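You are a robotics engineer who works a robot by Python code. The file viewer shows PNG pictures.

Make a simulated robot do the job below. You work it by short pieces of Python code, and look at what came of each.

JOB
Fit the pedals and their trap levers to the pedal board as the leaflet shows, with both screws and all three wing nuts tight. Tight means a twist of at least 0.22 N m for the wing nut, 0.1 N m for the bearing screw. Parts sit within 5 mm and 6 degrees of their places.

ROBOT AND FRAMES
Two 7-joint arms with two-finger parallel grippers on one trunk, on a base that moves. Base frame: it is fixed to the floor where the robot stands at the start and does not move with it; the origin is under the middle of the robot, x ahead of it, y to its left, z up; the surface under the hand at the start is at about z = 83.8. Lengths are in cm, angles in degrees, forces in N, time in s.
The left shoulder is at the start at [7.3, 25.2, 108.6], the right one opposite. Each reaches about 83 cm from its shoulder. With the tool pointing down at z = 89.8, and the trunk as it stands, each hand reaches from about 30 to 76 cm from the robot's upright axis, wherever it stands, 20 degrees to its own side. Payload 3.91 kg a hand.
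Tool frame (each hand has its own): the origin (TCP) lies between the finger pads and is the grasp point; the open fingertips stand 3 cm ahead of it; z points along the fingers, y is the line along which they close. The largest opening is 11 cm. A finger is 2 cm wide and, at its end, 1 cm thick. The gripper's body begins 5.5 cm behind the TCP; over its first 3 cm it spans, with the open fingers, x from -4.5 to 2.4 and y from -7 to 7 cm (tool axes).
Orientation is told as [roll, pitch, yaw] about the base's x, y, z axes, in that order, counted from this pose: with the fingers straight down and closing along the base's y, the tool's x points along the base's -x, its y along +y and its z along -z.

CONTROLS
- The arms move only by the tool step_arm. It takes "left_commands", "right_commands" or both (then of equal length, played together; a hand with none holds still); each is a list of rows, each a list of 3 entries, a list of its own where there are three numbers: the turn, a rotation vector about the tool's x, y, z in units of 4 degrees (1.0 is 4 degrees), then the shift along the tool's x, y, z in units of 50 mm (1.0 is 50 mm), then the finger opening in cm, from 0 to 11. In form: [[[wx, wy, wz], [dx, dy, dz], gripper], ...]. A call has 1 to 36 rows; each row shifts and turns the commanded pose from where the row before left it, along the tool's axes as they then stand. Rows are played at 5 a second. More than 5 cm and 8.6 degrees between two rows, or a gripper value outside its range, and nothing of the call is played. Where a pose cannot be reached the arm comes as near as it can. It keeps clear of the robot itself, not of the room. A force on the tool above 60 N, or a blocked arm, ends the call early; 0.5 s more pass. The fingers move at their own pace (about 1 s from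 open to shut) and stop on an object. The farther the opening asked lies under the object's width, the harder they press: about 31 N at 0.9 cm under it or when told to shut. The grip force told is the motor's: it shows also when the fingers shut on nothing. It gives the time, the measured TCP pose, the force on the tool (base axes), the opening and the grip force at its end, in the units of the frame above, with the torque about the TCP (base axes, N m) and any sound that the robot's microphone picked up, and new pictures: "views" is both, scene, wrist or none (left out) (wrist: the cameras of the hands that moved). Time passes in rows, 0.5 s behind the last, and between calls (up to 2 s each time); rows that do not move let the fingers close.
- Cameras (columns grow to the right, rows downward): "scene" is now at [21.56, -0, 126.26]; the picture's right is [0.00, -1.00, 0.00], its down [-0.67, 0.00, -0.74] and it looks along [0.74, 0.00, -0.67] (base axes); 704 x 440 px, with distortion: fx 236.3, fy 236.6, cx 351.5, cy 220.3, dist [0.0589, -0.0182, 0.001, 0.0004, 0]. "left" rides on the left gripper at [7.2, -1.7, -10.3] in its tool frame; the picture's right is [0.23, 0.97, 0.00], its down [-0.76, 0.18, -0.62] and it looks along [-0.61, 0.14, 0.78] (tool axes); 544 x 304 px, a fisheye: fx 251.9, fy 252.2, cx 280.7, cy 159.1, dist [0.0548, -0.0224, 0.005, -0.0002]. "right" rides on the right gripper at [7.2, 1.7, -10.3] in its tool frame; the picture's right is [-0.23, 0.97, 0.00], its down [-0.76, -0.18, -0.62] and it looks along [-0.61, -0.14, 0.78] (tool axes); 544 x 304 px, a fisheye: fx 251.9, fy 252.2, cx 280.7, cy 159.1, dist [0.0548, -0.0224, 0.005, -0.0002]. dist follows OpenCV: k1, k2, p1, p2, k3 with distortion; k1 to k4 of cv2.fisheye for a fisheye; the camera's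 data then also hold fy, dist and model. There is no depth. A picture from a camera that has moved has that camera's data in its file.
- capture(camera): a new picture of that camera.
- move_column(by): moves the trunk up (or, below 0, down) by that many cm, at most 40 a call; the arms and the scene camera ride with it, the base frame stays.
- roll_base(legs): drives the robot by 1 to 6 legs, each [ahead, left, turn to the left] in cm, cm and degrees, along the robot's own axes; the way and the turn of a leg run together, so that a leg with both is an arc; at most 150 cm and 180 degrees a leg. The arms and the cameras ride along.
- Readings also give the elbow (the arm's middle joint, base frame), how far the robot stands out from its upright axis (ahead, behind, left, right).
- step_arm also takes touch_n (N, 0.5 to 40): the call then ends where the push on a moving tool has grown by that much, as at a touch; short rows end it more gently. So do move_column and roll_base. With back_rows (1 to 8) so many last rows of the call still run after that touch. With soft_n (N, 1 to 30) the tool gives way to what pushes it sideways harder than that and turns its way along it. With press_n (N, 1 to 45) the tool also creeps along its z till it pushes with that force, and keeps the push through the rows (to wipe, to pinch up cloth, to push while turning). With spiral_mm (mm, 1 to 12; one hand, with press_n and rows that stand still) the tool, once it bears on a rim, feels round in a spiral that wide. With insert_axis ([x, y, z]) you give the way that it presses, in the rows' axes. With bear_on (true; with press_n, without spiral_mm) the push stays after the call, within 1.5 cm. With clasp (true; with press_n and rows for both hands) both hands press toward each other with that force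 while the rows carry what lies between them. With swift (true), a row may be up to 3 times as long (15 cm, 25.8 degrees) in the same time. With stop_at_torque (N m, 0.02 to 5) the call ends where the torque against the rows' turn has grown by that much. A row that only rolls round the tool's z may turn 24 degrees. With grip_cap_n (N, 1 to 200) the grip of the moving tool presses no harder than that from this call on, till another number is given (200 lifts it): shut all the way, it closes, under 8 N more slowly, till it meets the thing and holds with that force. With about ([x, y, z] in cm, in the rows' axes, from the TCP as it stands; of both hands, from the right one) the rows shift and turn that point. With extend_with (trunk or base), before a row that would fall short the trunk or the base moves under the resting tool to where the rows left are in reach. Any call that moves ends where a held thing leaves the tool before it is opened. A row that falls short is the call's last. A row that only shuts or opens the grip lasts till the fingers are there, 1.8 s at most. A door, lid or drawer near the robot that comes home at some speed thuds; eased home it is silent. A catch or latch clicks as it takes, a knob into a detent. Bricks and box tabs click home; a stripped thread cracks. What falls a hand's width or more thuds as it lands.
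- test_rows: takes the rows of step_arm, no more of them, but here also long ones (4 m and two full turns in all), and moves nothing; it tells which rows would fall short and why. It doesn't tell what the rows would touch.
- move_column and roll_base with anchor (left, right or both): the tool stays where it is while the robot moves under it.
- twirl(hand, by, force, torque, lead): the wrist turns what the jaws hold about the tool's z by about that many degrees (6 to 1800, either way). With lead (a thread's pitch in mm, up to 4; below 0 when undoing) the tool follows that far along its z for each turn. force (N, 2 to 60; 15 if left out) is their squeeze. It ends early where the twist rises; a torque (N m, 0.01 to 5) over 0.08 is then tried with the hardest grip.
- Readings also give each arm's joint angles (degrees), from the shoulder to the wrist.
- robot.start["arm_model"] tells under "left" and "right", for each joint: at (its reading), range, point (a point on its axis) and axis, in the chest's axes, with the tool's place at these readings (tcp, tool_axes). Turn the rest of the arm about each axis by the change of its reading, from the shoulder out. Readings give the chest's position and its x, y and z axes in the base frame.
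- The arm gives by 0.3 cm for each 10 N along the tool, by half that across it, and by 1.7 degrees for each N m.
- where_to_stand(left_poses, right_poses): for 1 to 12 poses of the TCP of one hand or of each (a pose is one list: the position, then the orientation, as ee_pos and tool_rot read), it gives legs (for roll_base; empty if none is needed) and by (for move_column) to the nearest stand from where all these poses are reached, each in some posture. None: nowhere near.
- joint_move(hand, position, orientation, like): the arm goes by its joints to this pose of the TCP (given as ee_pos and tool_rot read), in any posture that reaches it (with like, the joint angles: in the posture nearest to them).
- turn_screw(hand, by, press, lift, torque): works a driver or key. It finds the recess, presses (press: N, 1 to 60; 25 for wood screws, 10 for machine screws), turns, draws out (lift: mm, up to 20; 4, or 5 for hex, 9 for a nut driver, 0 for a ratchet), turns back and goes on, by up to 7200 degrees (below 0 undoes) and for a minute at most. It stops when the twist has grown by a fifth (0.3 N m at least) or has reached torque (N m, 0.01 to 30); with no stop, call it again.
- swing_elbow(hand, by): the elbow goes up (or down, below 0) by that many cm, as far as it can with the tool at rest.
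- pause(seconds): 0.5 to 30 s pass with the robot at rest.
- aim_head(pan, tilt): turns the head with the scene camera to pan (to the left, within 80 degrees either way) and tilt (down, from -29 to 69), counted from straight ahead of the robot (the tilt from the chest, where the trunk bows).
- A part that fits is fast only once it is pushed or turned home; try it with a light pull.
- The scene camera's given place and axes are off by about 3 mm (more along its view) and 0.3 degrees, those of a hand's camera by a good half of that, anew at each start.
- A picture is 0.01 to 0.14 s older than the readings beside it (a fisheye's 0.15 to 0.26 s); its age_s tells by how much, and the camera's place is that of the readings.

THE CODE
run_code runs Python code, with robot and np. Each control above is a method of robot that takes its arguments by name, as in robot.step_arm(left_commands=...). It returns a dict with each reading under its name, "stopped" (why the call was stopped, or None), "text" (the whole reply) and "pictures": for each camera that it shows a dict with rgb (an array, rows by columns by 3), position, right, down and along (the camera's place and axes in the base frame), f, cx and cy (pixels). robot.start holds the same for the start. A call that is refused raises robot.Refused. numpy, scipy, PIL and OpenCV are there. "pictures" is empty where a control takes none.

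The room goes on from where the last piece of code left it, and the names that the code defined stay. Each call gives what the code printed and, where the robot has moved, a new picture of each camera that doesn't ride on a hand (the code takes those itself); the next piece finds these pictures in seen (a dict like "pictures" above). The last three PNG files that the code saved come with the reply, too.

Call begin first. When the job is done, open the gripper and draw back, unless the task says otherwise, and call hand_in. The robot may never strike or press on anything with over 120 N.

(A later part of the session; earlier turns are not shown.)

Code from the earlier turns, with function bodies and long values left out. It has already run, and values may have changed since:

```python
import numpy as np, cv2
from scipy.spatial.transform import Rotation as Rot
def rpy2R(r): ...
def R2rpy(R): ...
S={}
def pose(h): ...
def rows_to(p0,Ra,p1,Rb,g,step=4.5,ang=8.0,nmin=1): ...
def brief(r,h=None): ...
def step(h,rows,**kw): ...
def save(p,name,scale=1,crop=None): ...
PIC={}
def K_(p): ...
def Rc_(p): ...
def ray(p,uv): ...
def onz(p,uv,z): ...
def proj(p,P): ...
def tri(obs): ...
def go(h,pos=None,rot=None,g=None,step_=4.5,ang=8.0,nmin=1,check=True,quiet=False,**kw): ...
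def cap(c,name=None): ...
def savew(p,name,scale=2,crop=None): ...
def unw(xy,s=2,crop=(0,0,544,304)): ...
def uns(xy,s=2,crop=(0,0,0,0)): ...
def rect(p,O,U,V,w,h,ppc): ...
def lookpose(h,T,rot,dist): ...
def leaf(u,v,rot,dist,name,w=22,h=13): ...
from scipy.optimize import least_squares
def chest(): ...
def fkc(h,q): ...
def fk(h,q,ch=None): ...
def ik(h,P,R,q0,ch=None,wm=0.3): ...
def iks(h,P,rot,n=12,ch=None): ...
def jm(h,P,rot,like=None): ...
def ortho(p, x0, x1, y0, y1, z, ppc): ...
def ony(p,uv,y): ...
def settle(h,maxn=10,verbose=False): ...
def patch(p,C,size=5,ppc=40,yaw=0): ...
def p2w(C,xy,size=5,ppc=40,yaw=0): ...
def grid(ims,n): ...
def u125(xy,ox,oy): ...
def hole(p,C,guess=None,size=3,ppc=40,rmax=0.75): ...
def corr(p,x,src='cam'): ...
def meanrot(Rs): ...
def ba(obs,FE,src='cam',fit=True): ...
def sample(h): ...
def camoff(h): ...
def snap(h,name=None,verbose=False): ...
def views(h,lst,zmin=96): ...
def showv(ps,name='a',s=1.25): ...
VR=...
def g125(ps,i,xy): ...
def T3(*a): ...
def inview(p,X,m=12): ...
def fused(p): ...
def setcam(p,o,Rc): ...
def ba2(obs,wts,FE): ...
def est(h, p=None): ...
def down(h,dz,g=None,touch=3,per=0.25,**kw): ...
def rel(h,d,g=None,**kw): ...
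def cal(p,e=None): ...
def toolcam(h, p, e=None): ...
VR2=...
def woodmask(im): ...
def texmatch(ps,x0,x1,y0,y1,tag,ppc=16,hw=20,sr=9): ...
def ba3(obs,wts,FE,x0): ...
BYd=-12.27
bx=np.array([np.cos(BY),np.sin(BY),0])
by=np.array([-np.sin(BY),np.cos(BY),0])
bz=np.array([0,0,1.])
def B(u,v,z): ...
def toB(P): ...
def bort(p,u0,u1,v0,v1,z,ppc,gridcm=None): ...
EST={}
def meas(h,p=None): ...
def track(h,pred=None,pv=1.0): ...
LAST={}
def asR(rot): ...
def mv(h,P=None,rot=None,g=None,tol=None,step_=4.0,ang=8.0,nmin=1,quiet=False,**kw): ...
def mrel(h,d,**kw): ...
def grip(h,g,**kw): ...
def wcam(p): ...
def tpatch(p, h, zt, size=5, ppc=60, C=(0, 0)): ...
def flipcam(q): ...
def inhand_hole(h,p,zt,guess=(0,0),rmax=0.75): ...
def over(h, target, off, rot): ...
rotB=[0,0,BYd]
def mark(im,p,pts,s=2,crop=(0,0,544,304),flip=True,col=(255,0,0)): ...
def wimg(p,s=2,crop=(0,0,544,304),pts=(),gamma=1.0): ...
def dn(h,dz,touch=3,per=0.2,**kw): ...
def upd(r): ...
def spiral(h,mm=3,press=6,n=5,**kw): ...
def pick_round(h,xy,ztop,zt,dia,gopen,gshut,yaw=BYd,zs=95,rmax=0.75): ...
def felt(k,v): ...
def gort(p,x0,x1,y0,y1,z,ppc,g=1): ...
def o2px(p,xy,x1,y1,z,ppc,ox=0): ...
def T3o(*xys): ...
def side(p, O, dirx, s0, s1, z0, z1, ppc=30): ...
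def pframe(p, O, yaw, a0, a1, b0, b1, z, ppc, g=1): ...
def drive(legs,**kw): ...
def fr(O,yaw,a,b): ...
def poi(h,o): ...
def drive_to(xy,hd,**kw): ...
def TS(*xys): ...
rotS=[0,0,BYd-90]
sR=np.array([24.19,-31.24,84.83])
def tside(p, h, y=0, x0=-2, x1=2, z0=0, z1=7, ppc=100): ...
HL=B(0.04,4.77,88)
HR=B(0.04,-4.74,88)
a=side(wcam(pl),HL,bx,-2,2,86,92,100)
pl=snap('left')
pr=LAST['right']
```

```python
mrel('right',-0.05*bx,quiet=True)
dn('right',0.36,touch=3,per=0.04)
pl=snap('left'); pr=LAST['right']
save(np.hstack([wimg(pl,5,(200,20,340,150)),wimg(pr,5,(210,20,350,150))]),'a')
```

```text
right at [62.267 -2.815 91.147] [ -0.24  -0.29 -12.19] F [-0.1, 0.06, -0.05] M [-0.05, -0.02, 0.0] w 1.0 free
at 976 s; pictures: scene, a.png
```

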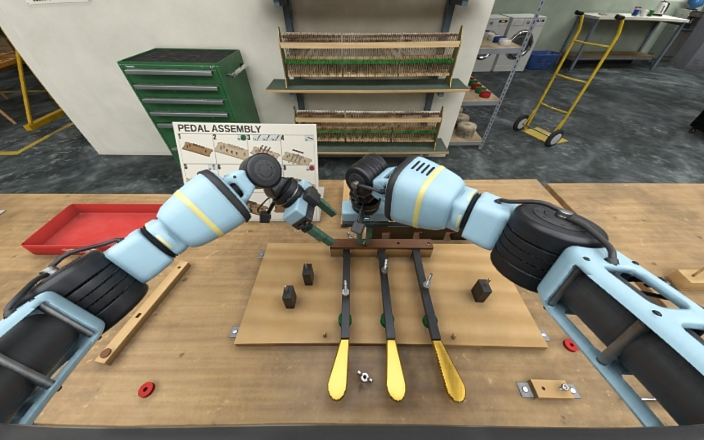

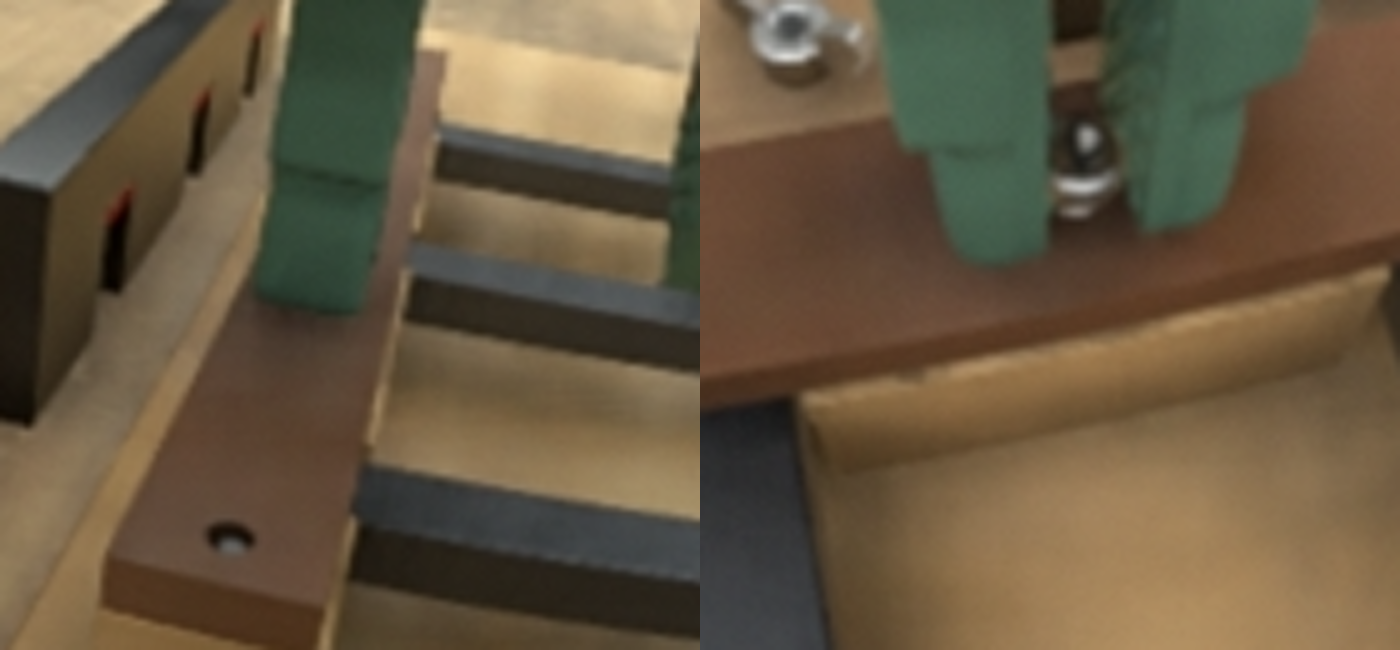

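```python
grip('right',2.5); mrel('right',[0,0,4],step_=1,quiet=True)
pl=snap('left'); pr=LAST['right']
save(np.hstack([wimg(pl,5,(200,20,340,150)),wimg(pr,5,(210,20,350,150))]),'a')
save(side(wcam(pl),HL,bx,-2,2,87,90,160),'b')
```

```text
grip 2.45 0.1 [0.09, 0.35, 0.16] None
at 986 s; pictures: scene, a.png, b.png
```

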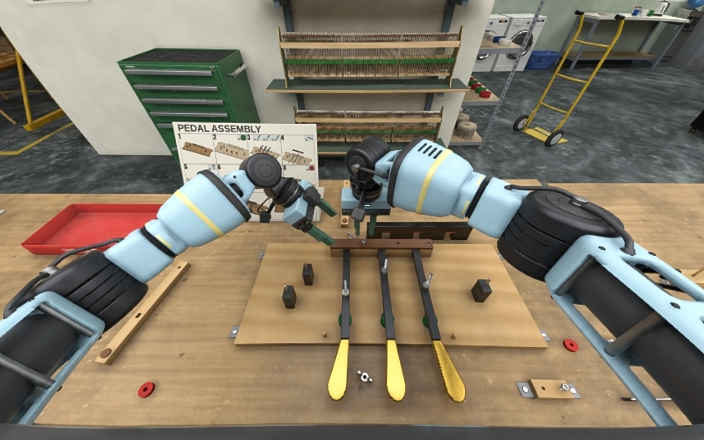

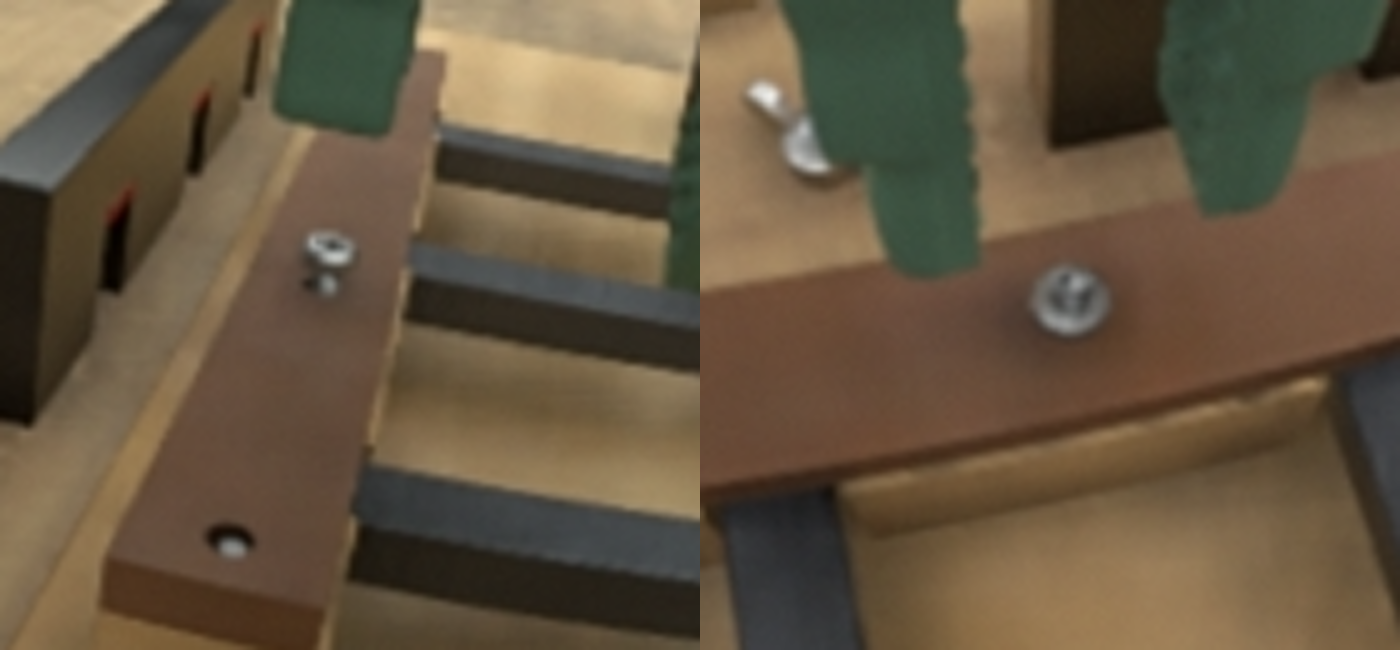

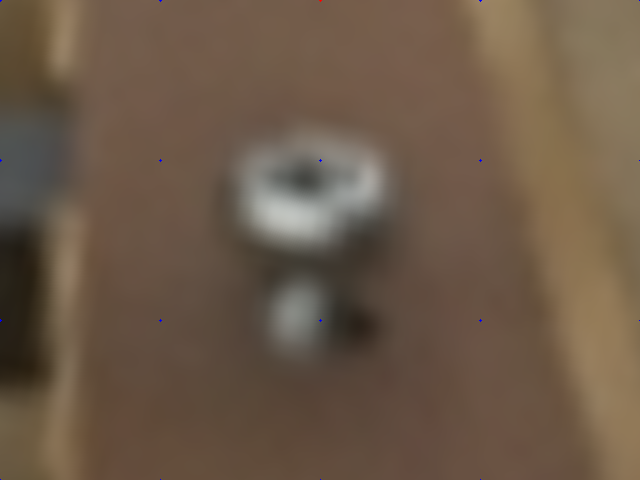

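```python
mrel('right',[0,0,6],quiet=True)
mv('right',[32,-28,100],rotS,g=3,quiet=True)
mv('right',[sR[0]+0.5,sR[1],92],rotS,g=3,quiet=True)
mv('right',[sR[0],sR[1],89.5],rotS,g=3,tol=0.08,quiet=True)
a=pframe(wcam(LAST['right']),sR,0,-1.5,1.5,-1.5,1.5,84.8,120,0.5)
mv('right',[sR[0],sR[1],87.15],rotS,g=3,tol=0.07,step_=1); print(S['right_joint angles'])
b=pframe(wcam(LAST['right']),sR,0,-1.5,1.5,-1.5,1.5,84.8,120,0.5)
save(np.hstack([a,b,tpatch(LAST['right'],'right',2.35,3,120)]),'a')
```

```text
right at [ 24.259 -31.251  87.191] [   0.29   -0.08 -102.14] F [-0.27, 0.46, -0.25] w 2.95 gf 0.1
[66.1, 91.2, -80.0, 135.7, -114.6, 67.0, -40.1]
at 1020 s; pictures: scene, a.png
```

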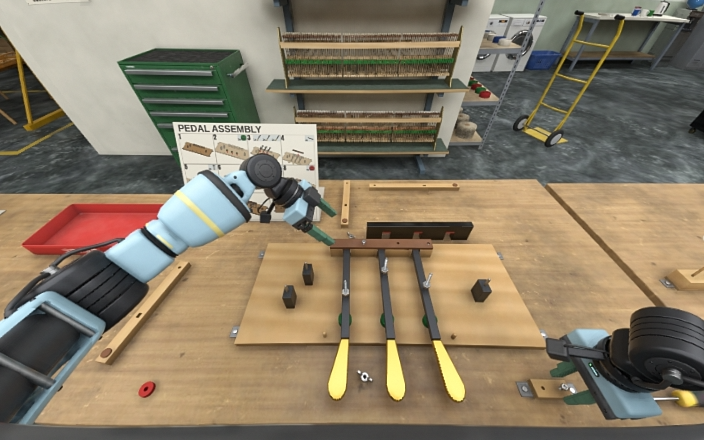

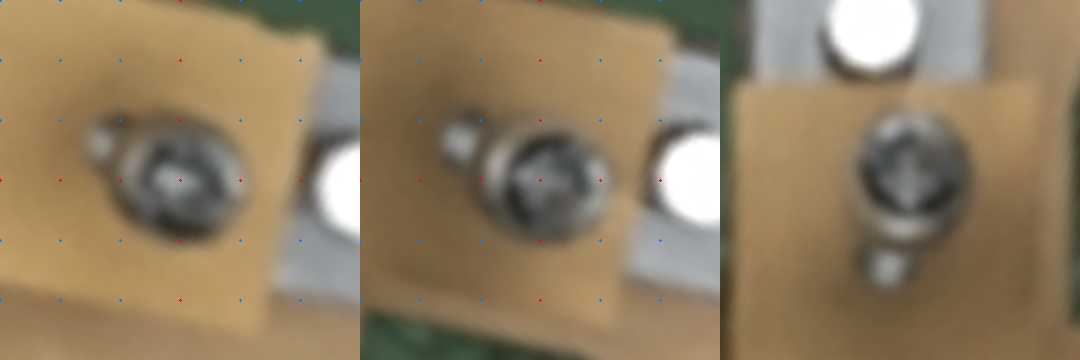

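```python
mrel('right',EST['right'][1]@np.array([0,-0.1,0.05]),quiet=True)
grip('right',1.6); grip('right',0); ZG=EST['right'][0].copy(); print(ZG)
mrel('right',[0,0,2],step_=0.4,quiet=True); mrel('right',[0,0,3],step_=1)
assert 0.8<S['right_grip_width']<1.1
mv('right',[30,-30,101],rotS,quiet=True)
mv('right',HR+[0,0,13],rotB,quiet=True)
mv('right',HR+[0,0,5.5],rotB,tol=0.06,step_=2); print(S['right_joint angles'])
mv('left',B(0,8,96),[0,-40,BYd-90],g=9)
pl=LAST['left']; track('right',EST['right'][:2],0.04**2); pr=LAST['right']
save(np.hstack([side(wcam(pl),HR,bx,-2,2,86,92,100),side(wcam(pr),HR,-by,-2,2,86,92,100)]),'b')
```

```text
grip 1.54 0.1 [-0.22, 0.36, -0.02] None
grip 0.96 30.5 [0.05, 0.31, 0.18] None
[ 24.111 -31.135  87.223]
right at [ 24.068 -31.185  92.135] [   0.36    0.1  -102.17] F [-0.33, -0.31, 0.06] w 0.96 gf 31.0
right at [ 60.127 -12.022  93.55 ] [  0.15   0.08 -12.26] F [-0.2, -0.05, -0.2] w 0.96 gf 30.8
[94.6, 21.2, -79.3, 72.1, -104.3, 90.8, -130.2]
left at [62.764  0.616 96.104] [  -0.08  -39.99 -102.43] F [-0.05, 0.19, 0.06] w 9.01 gf 0.0
at 1052 s; pictures: scene, b.png
```

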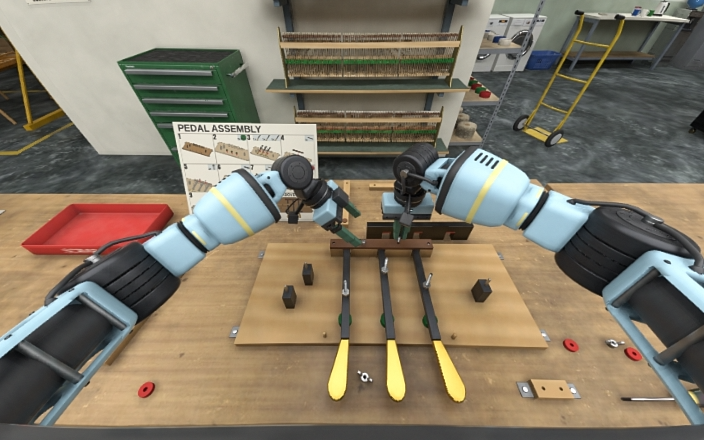

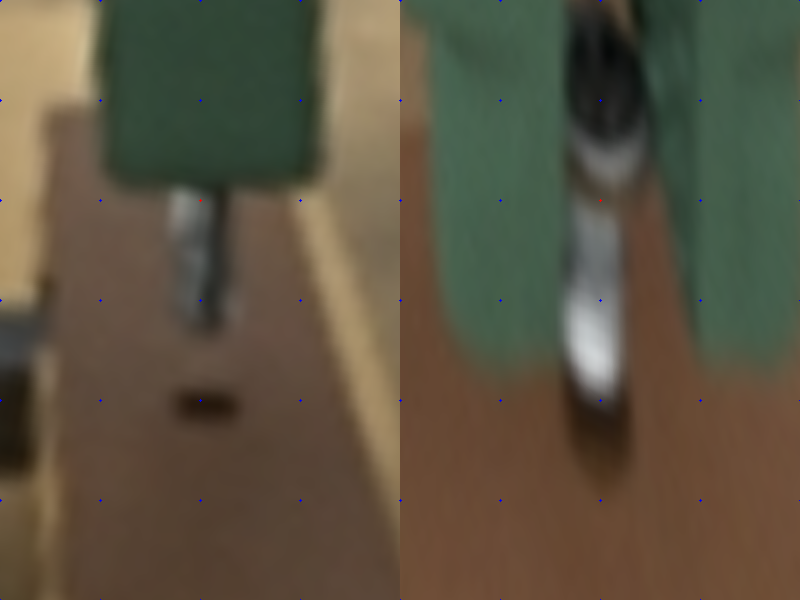

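```python
mrel('right',-0.04*by,quiet=True)
dn('right',EST['right'][0][2]-91.25,touch=3,per=0.1)
pl=snap('left'); pr=LAST['right']
save(np.hstack([wimg(pl,5,(200,20,340,150)),wimg(pr,5,(210,20,350,150))]),'a')
```

```text
right at [ 60.16  -12.042  91.245] [  0.18   0.09 -12.28] F [-1.03, 0.73, -0.25] M [0.05, 0.0, 0.0] w 0.96 free
at 1061 s; pictures: scene, a.png
```

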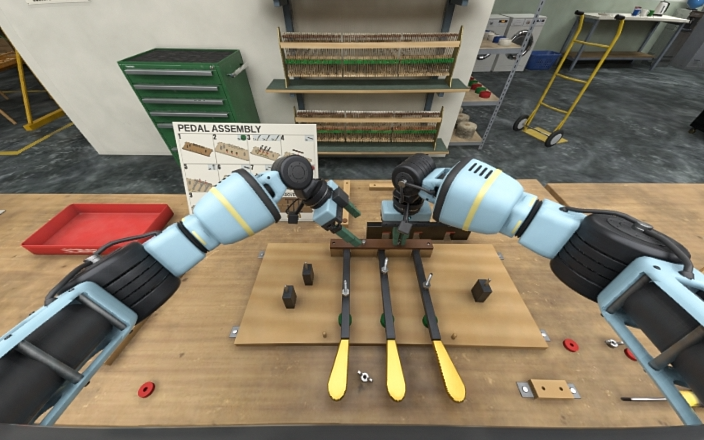

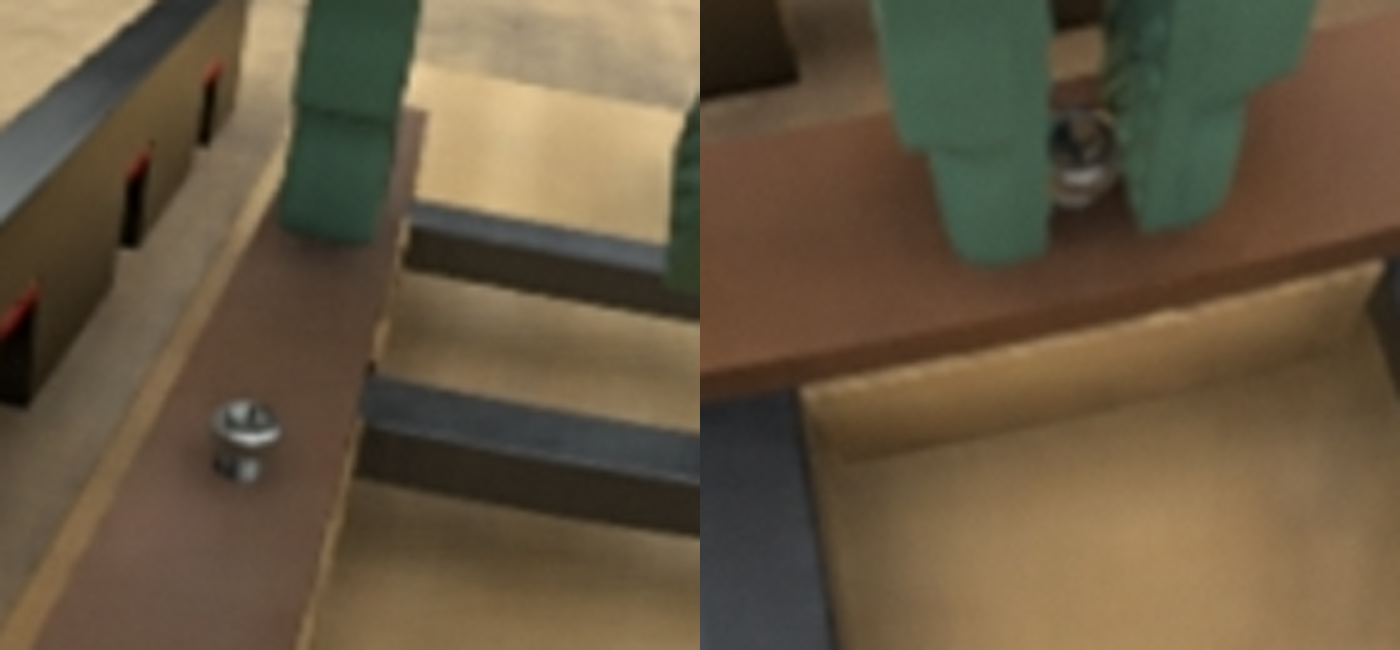

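```python
grip('right',2.5); mrel('right',[0,0,4],step_=1,quiet=True)
pl=snap('left'); pr=LAST['right']; PIC['scr_l']=pl; PIC['scr_r']=pr
save(np.hstack([side(wcam(pl),HL,bx,-2,2,87,90,120),side(wcam(pl),HR,bx,-2,2,87,90,120),pframe(wcam(pr),HR,BYd,-1.5,1.5,-1.5,1.5,88.85,120,0.5)]),'b')
mrel('right',[0,0,6],quiet=True)
mv('left',B(-8,28,103),[0,-20,BYd-90],quiet=True)
mv('right',[32,-40,99],rotS,g=11,quiet=True)
mv('right',[21,-52,94],[0,0,-185],g=11,quiet=True); pd1=LAST['right']; print(S['right_joint angles'])
save(np.vstack([gort(wcam(p),12,25,-68,-38,83.5,40)[::1] for p in (pd1,VR2[2])]),'a')
```

```text
grip 2.46 0.1 [-0.17, 0.27, 0.1] None
[75.8, 106.7, -77.9, 108.3, -87.6, 68.1, -4.8]
at 1083 s; pictures: scene, b.png, a.png
```

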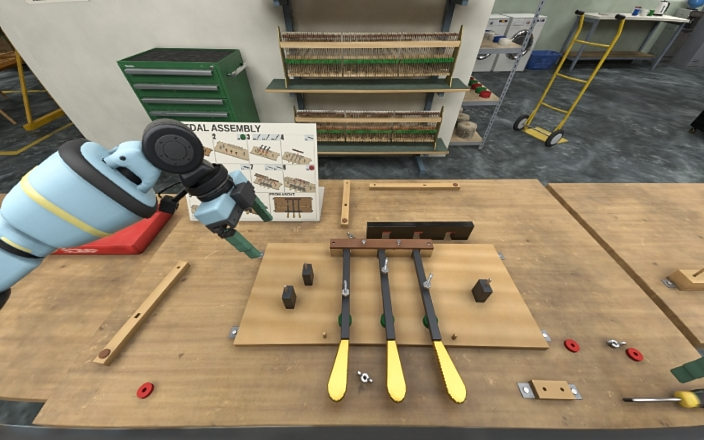

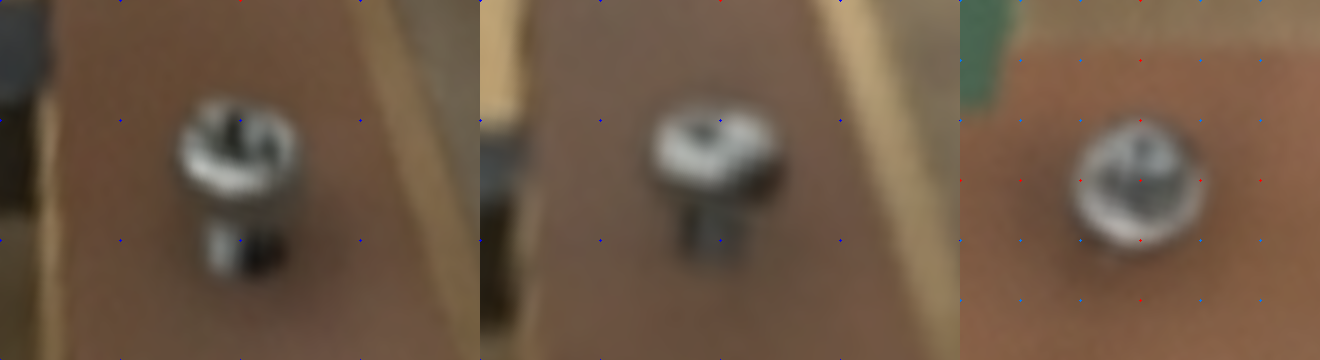

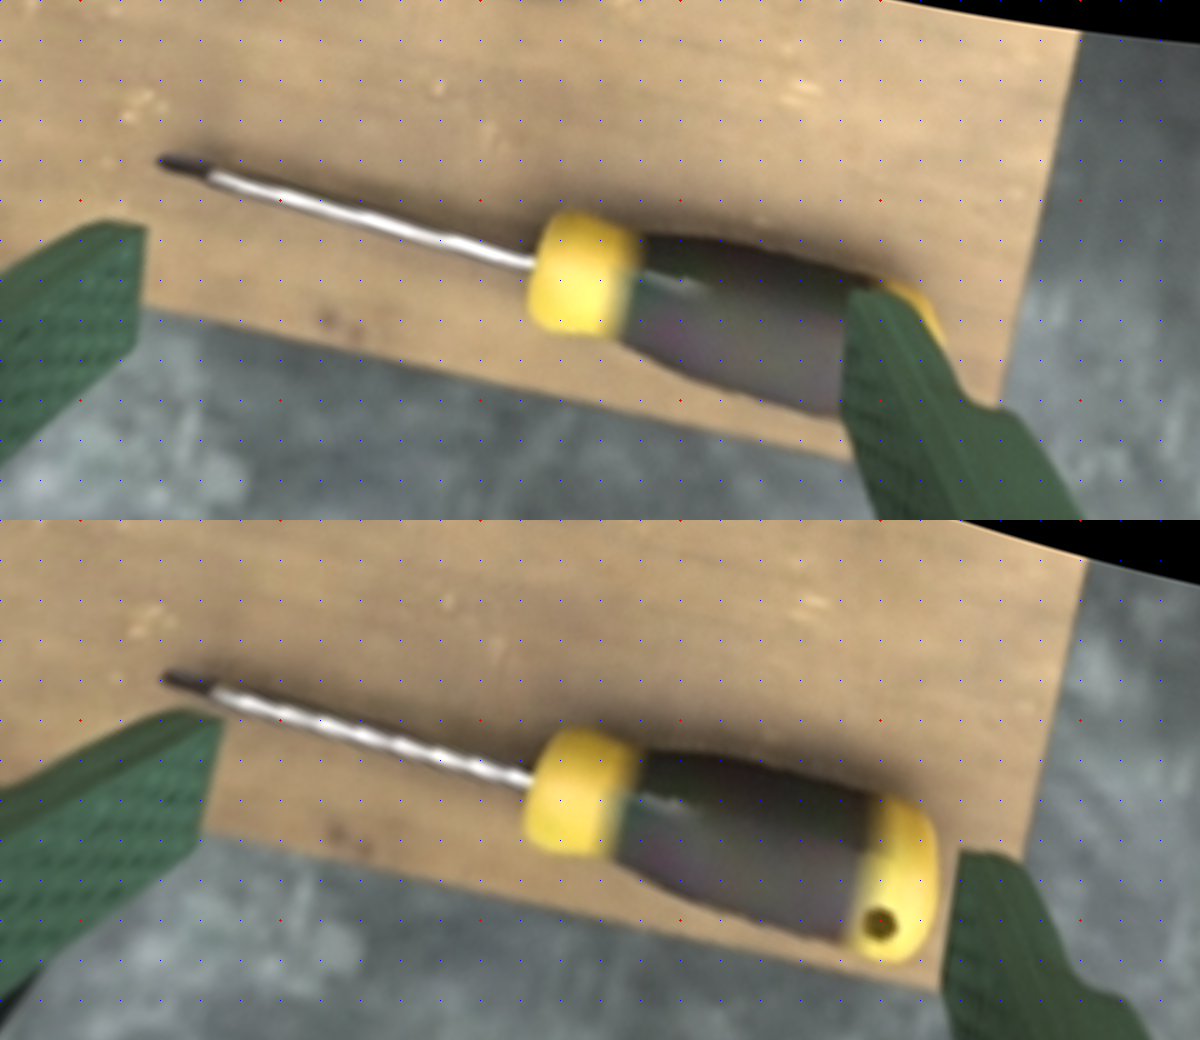

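```python
mv('right',[17,-62,96],[0,-10,-255],g=11,quiet=True); pd2=LAST['right']; print(S['right_joint angles'])
mv('right',[19,-57,95],[0,-5,-105],g=11,quiet=True) if False else None
DV=[VR[1],VR[2],VR2[0],VR2[1],VR2[2],VR2[5],pd1,pd2]
tip0=np.array([21.0,-42.0,83.6])
ims=[]
for p in DV:
    q=wcam(p); u,v=proj(q,tip0); x0=int(u)-15;y0=int(v)-15
    ims.append(cv2.resize(np.pad(p['rgb'],((40,40),(40,40),(0,0)))[y0+40:y0+70,x0+40:x0+70],None,fx=10,fy=10,interpolation=cv2.INTER_CUBIC) if 0<u<544 and 0<v<304 else np.zeros((300,300,3),np.uint8)); print(x0,y0)
save(grid(ims,4),'a')
save(np.hstack([gort(wcam(p),8,38,-76,-52,82,26) for p in (pd2,VR2[5])]),'b')
```

```text
[74.6, 100.8, -74.4, 75.9, -72.9, 81.8, 36.1]
158 61
269 131
106 73
248 121
152 105
42 -6
164 92
226 166
at 1087 s; pictures: scene, a.png, b.png
```

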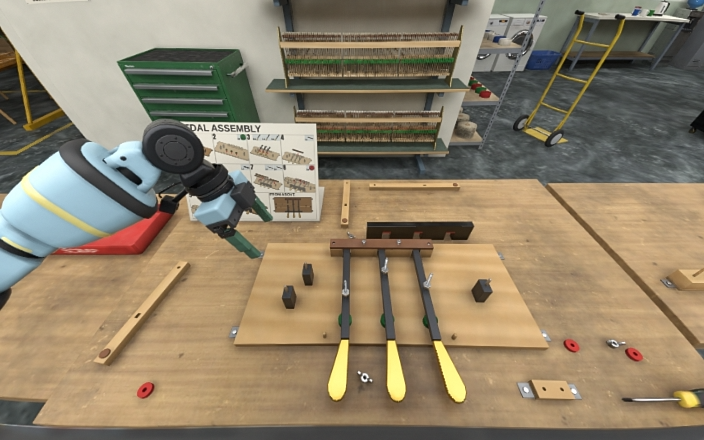

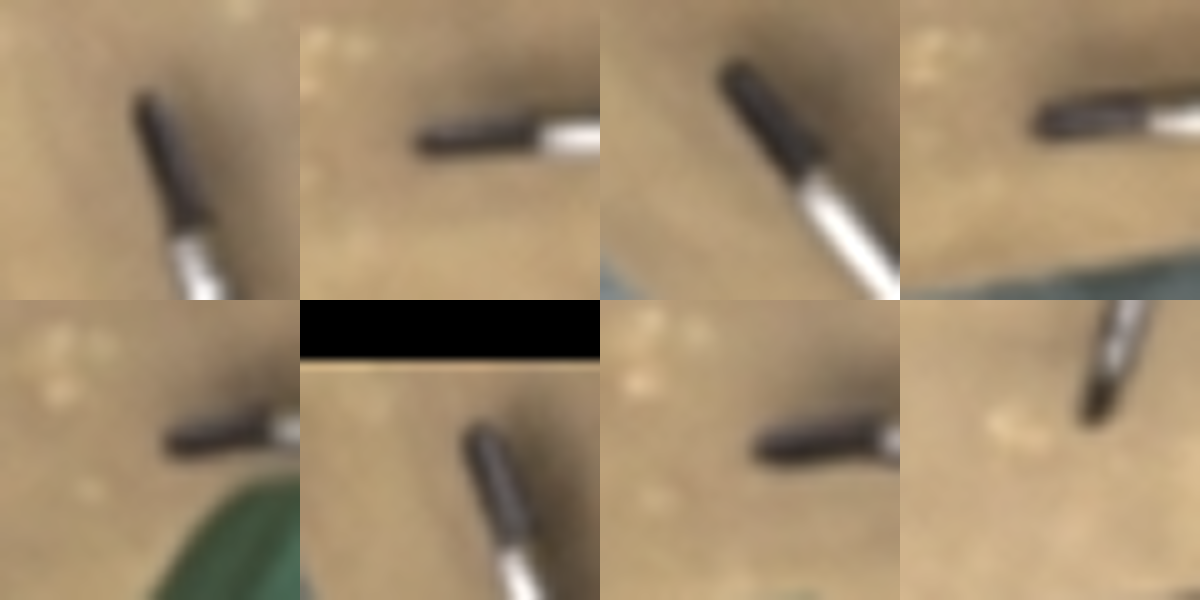

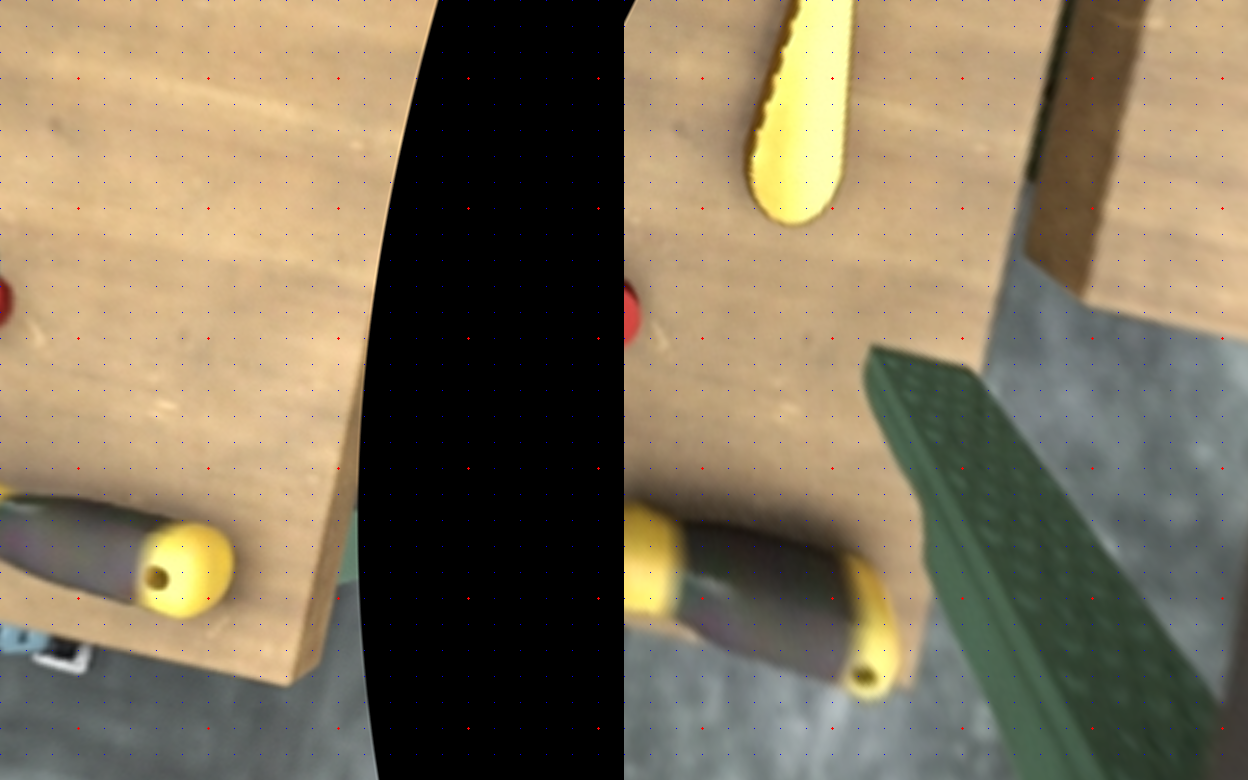

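```python
org=[(158,61),(269,131),(106,73),(248,121),(152,105),(42,-6),(164,92),(226,166)]
tp=[(143,92),(415-300,146),(728-600,63),(1032-900,124),(164,445-300),(478-300,423-300),(753-600,453-300),(1090-900,425-300)]
TIP=T3(*[(wcam(p),np.array(o)+(np.array(t)+.5)/10-.5) for p,o,t in zip(DV,org,tp)])
dirv=np.array([-5,-19,0.]); dirv/=np.linalg.norm(dirv)
ims=[pframe(wcam(p),TIP,np.degrees(np.arctan2(dirv[1],dirv[0])),-1,22,-3,3,83.6,36) for p in DV[:1]+DV[2:]]
save(np.hstack(ims),'a')
print([ (wcam(p)['position']-TIP).round(0) for p in DV[:1]+DV[2:]])
print(toB(np.array([[11.7,-63.1,82],[24,-65.8,82],[26.4,-69.6,82]])),toB(TIP))
```

```text
[ 20.688 -41.396  82.559] 1.1
[array([13.,  3., 25.]), array([20.,  9., 19.]), array([ 23., -11.,  20.]), array([  9., -17.,  22.]), array([21., -9., 24.]), array([  7., -13.,  22.]), array([ -3., -30.,  22.])]
[[-36.461 -64.912  82.   ]
 [-23.868 -64.936  82.   ]
 [-20.715 -68.139  82.   ]] [-32.291 -41.793  82.559]
at 1087 s; pictures: a.png
```

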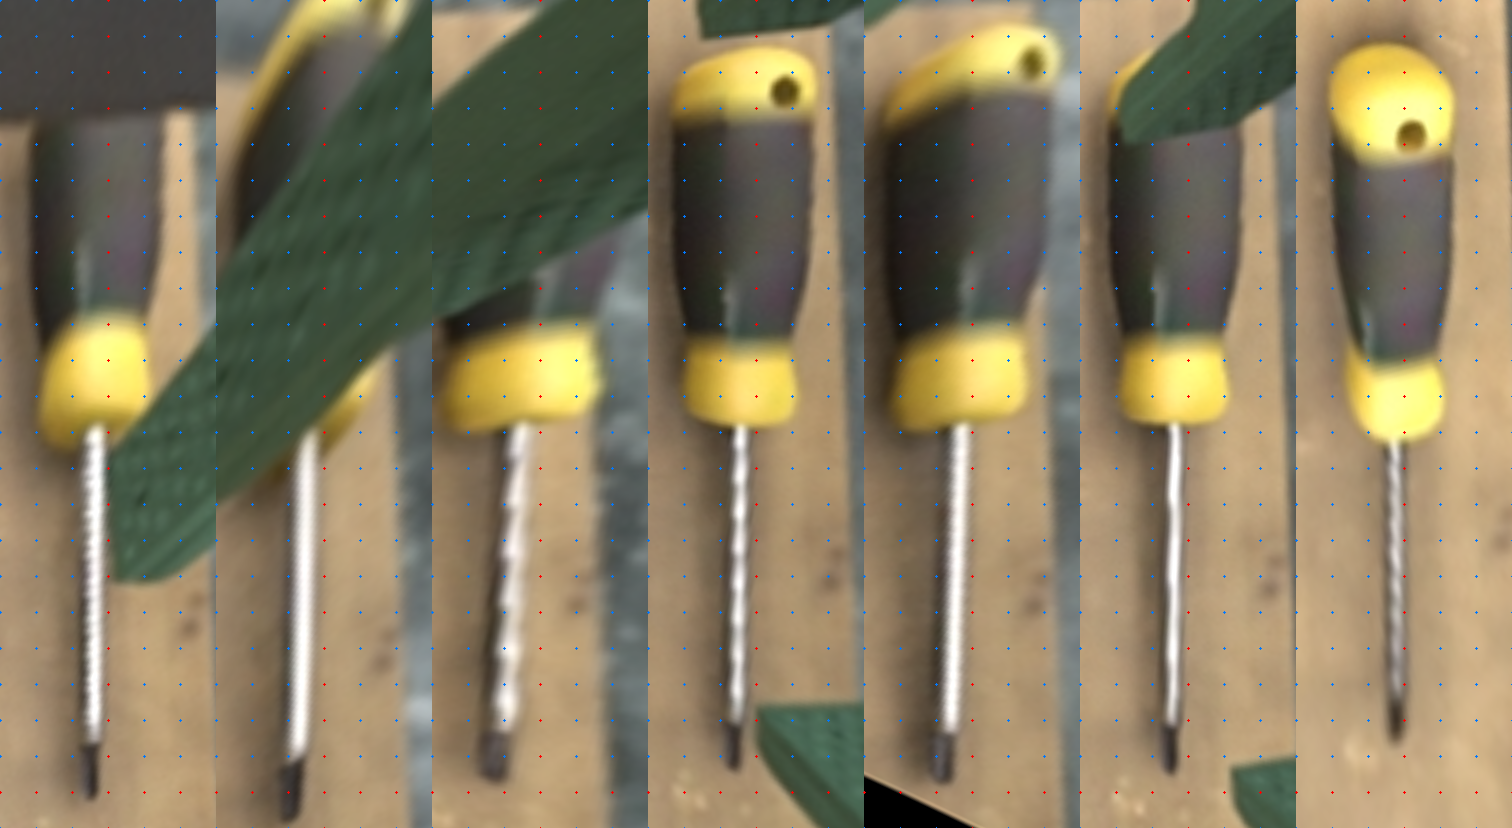

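```python
DW=[wcam(p) for p in DV[:1]+DV[2:]]; eb=np.array([-dirv[1],dirv[0],0])
def dp(i,xy): 
    W=np.array([TIP[0],TIP[1],83.6])+(22-(xy[1]+.5)/36)*dirv+(3-(xy[0]-216*i+.5)/36)*eb; return W
pts=[(0,(95,430)),(1,(310,440)),(2,(520,430)),(3,(741,430)),(4,(961,430)),(5,(1175,430)),(6,(1395,442)),
     (0,(97.5,160)),(3,(744,160)),(4,(970,160)),(5,(1176,160)),(6,(1393,160)),
     (0,(92,740)),(1,(296,750)),(2,(503,725)),(3,(736,715)),(4,(949,725)),(5,(1171,722)),(6,(1396,690))]
def f(x):
    A=np.array([TIP[0],TIP[1],0])+x[0]*eb+[0,0,x[1]]; Bp=np.array([TIP[0],TIP[1],0])+20*dirv+x[2]*eb+[0,0,x[3]]; d=(Bp-A)/np.linalg.norm(Bp-A); r=[]
    for i,xy in pts:
        o=DW[i]['position']; w=dp(i,xy)-o; n=np.cross(w,d); n/=np.linalg.norm(n); r.append((A-o)@n)
    return r
s=least_squares(f,[0,82.6,0,83.8]); print(s.x,np.abs(s.fun).max())
DT=np.array([TIP[0],TIP[1],0])+s.x[0]*eb+[0,0,s.x[1]]; DB=np.array([TIP[0],TIP[1],0])+20*dirv+s.x[2]*eb+[0,0,s.x[3]]
dz=(DT-DB)/np.linalg.norm(DT-DB); print(DT,DB,dz,np.degrees(np.arcsin(dz[2])),toB(DB))
save(np.vstack([side(wcam(p),DT,-dz,-1,23,80,88,50) for p in (VR2[5],VR2[1],pd1)]),'a')
```

```text
[ 0.059 82.811  0.446 84.035] 0.0928247774119069
[ 20.745 -41.411  82.811] [ 16.029 -60.851  84.035] [ 0.235  0.97  -0.061] -3.500260507111095 [-32.709 -61.794  84.035]
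at 1087 s; pictures: a.png
```

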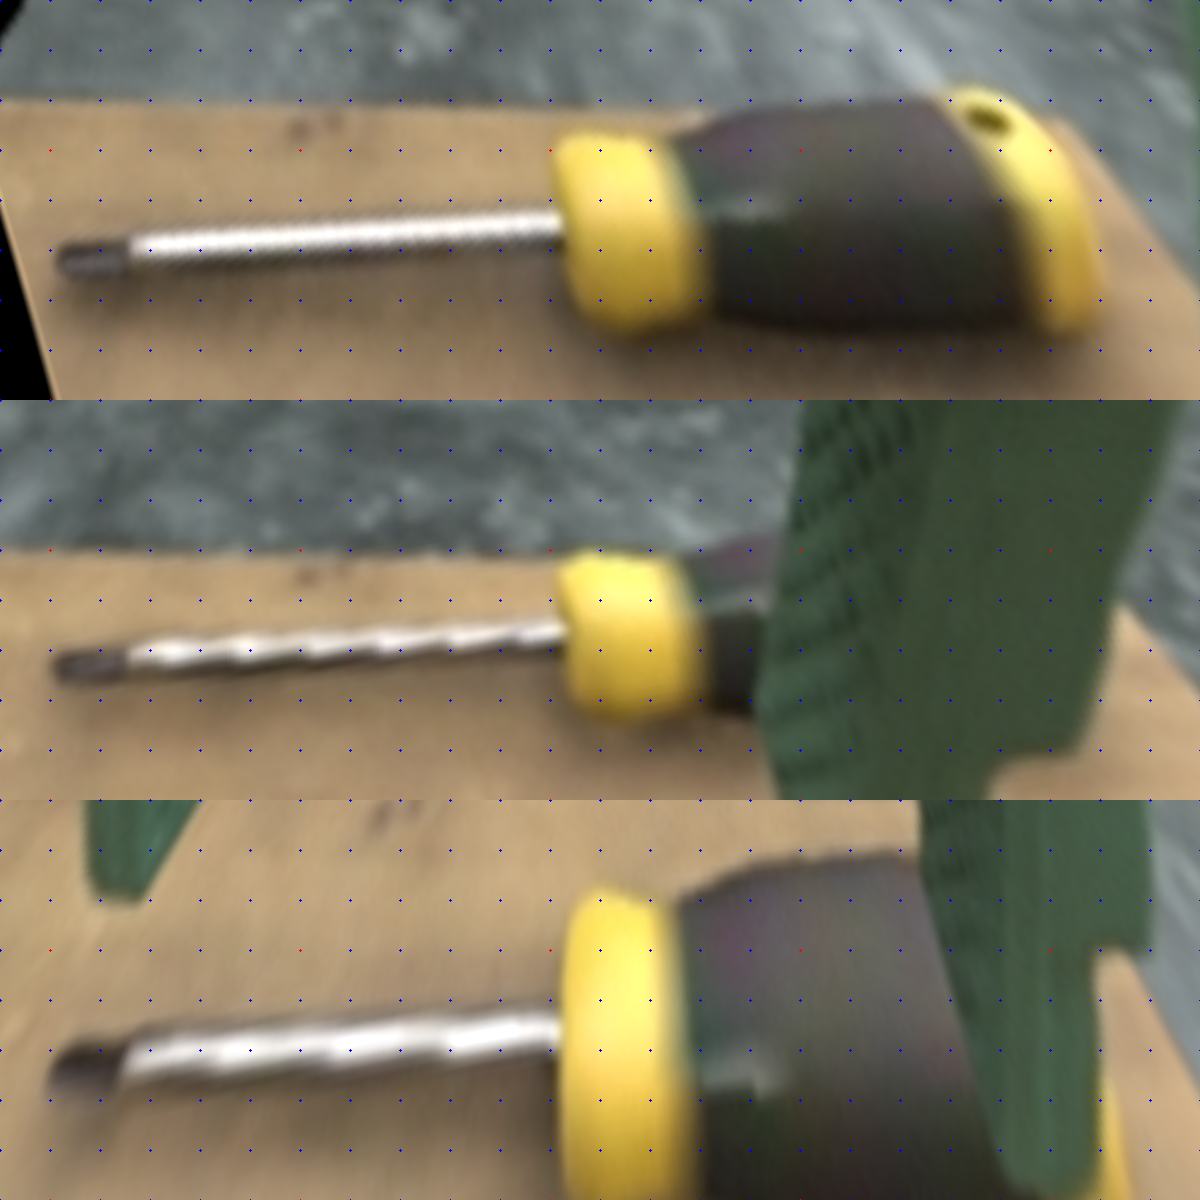

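```python
dx=np.array([0,0,1.])-dz*dz[2]; dx/=np.linalg.norm(dx); RD=np.c_[dx,np.cross(dz,dx),dz]; print(R2rpy(RD))
PD=DT-18.3*dz; print(PD,toB(PD))
def chest_at(xy,hd):
    c,C=chest(); x,y,h=S['robot x, y, heading']; Rz=Rot.from_euler('z',hd-h,degrees=True).as_matrix()
    return np.array([xy[0],xy[1],0])+Rz@(c-np.array([x,y,0])),Rz@C
for uv in [(-70,-42),(-72,-35),(-66,-48)]:
    ch=chest_at(B(*uv,0),BYd); print(uv)
    for P in (PD,PD-9*dz):
        for q,m,el in iks('right',P,RD,n=6,ch=ch): print('   ',q.round(0),round(m),toB(el).round(0))
        print()
```

```text
[  -0.      86.5   -103.636]
[ 16.439 -59.162  83.928] [-32.668 -60.056  83.928]
(-70, -42)
    [  26.   44.  -34.   90.  -44.   64. -106.] 51 [-60. -89.  96.]
    [  32.   49.  -44.   90.  -35.   60. -112.] 54 [-59. -91.  98.]
    [ 25.  43. -31.  90. 134. -65.  75.] 30 [-61. -89.  95.]
    [ 19.  31. -13.  90. 118. -77.  84.] 38 [-63. -83.  91.]

    [  28.   54.  -37.   83.  -32.   73. -115.] 42 [-60. -93. 100.]
    [  36.   59.  -50.   83.  -23.   70. -121.] 45 [-59. -94. 102.]
    [ 20.  42. -14.  83. 131. -82.  76.] 33 [-63. -89.  95.]

(-72, -35)
    [  31.   49.  -35.   80.  -37.   73. -111.] 42 [-61. -84.  98.]
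    [  37.   53.  -47.   80.  -28.   70. -117.] 45 [-59. -86. 100.]
    [ 26.  43. -23.  80. 133. -78.  75.] 31 [-62. -82.  95.]
    [ 23.  35. -11.  80. 123. -85.  80.] 30 [-63. -79.  93.]

    [  37.   56.  -42.   69.  -27.   84. -119.] 31 [-60. -87. 102.]
    [  54.   62.  -73.   69.  -10.   81. -129.] 34 [-57. -88. 106.]
    [ 26.  43. -11.  69. 130. -95.  74.] 20 [-62. -82.  96.]

(-66, -48)
    [  24.   44.  -40.  100.  -46.   52. -106.] 44 [-57. -95.  95.]
    [  19.   39.  -31.  100.  -54.   58. -101.] 44 [-59. -93.  93.]
    [ 18.  38. -30. 100. 124. -59.  80.] 40 [-60. -92.  93.]
    [ 13.  27. -15. 100. 111. -70.  87.] 44 [-62. -87.  90.]

    [  18.   51.  -31.   96.  -39.   64. -111.] 48 [-60. -98.  98.]
    [  23.   56.  -40.   96.  -32.   60. -116.] 48 [-58. -99. 100.]
    [ 15.  48. -25.  96. 136. -66.  73.] 28 [-61. -97.  97.]
    [ 10.  34.  -8.  96. 121. -78.  83.] 37 [-63. -92.  92.]
at 1087 s; pictures: none, as the robot has not moved
```

```python
mv('right',B(-27,-42,103),[0,0,-170],quiet=True); mv('right',B(-27,-42,103),[0,0,-103.6],quiet=True)
mv('left',B(-15,40,105),[0,0,-60],quiet=True)
drive([[-12.5,0,0]]); drive_to(B(-70,-42,0),BYd)
print(toB(pose('right')[0]),S['right_joint angles'])
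mv('right',PD-12*dz+[0,0,14],[0,45,-103.6],g=6.5,ang=6); print(S['right_joint angles'])
mv('right',PD-11*dz+[0,0,5],RD,g=6.5,ang=6); print(S['right_joint angles'],toB(np.array(S['right_elbow'])))
save(wimg(LAST['right'],2),'a')
```

```text
None [-5.91, 14.87, -11.9] [-3.71, 14.79, 121.3] [42.84, 37.5, 105.01] [13.65, -39.88, 103.13] [-0.1, -0.2, -0.2]
None [-16.22, -32.93, -12.6] [-14.15, -33.47, 121.28] [32.53, -11.24, 105.17] [2.37, -88.17, 102.91] [0.4, 0.3, 0.5]
[-40.25  -91.392 102.91 ] [85.4, 102.0, -67.7, 122.7, -86.2, 86.9, -67.0]
right at [ 13.76  -70.835  98.793] [   0.05   44.81 -103.58] F [-0.21, 0.22, 0.15] w 6.5 gf 0.0
[77.0, 82.9, -71.0, 116.1, -56.3, 59.5, -71.3]
right at [ 13.823 -69.748  89.419] [  -3.69   86.74 -107.34] F [0.22, -0.32, -0.06] w 6.5 gf 0.0
[56.0, 68.5, -76.1, 87.4, -7.4, 69.2, -127.0] [-57.189 -96.56  109.38 ]
at 1113 s; pictures: scene, a.png
```

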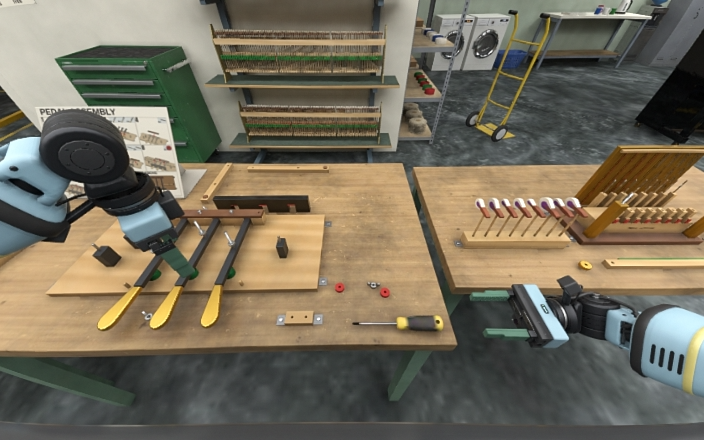

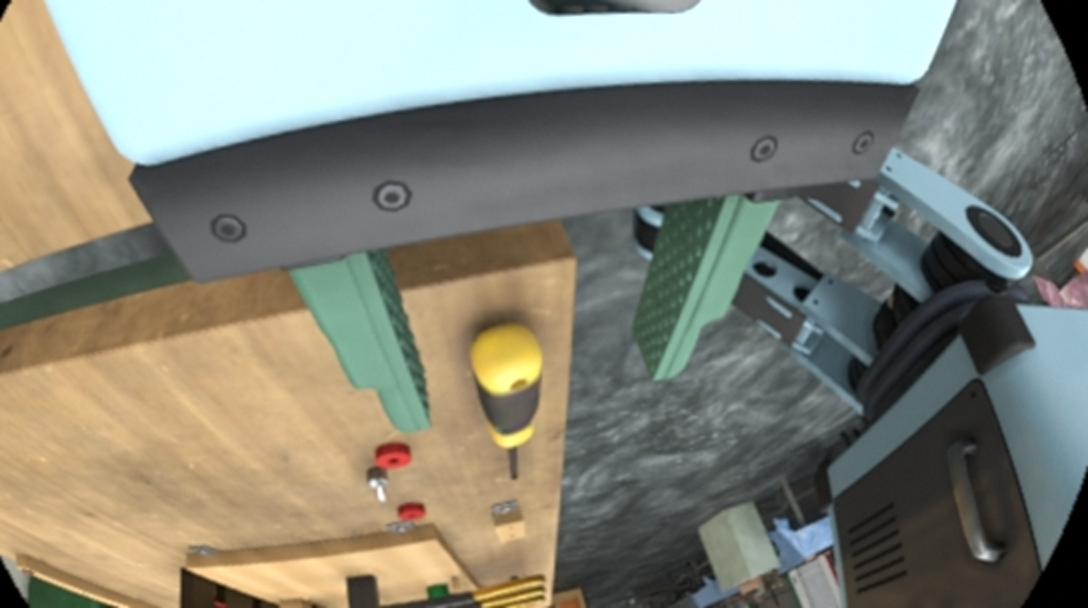

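```python
mv('right',PD-7.5*dz,RD,g=5.8,tol=0.08,step_=1.5); print(S['right_joint angles'])
p=LAST['right']; q=wcam(p)
circ=[DT-a*dz+1.75*(np.cos(t)*RD[:,0]+np.sin(t)*RD[:,1]) for a in(19,) for t in np.linspace(0,2*np.pi,12,endpoint=False)]
save(wimg(p,5,(170,30,400,190),pts=[DT,DT-20.6*dz]+circ+[B(-32,-64.9,82),B(-36.45,-64.9,82)]),'a')
```

```text
right at [ 14.676 -66.432  84.432] [  -3.93   86.34 -107.51] F [-0.23, 0.29, 0.05] w 5.79 gf 0.1
[52.9, 60.9, -76.4, 82.2, -9.4, 66.5, -130.1]
at 1124 s; pictures: scene, a.png
```

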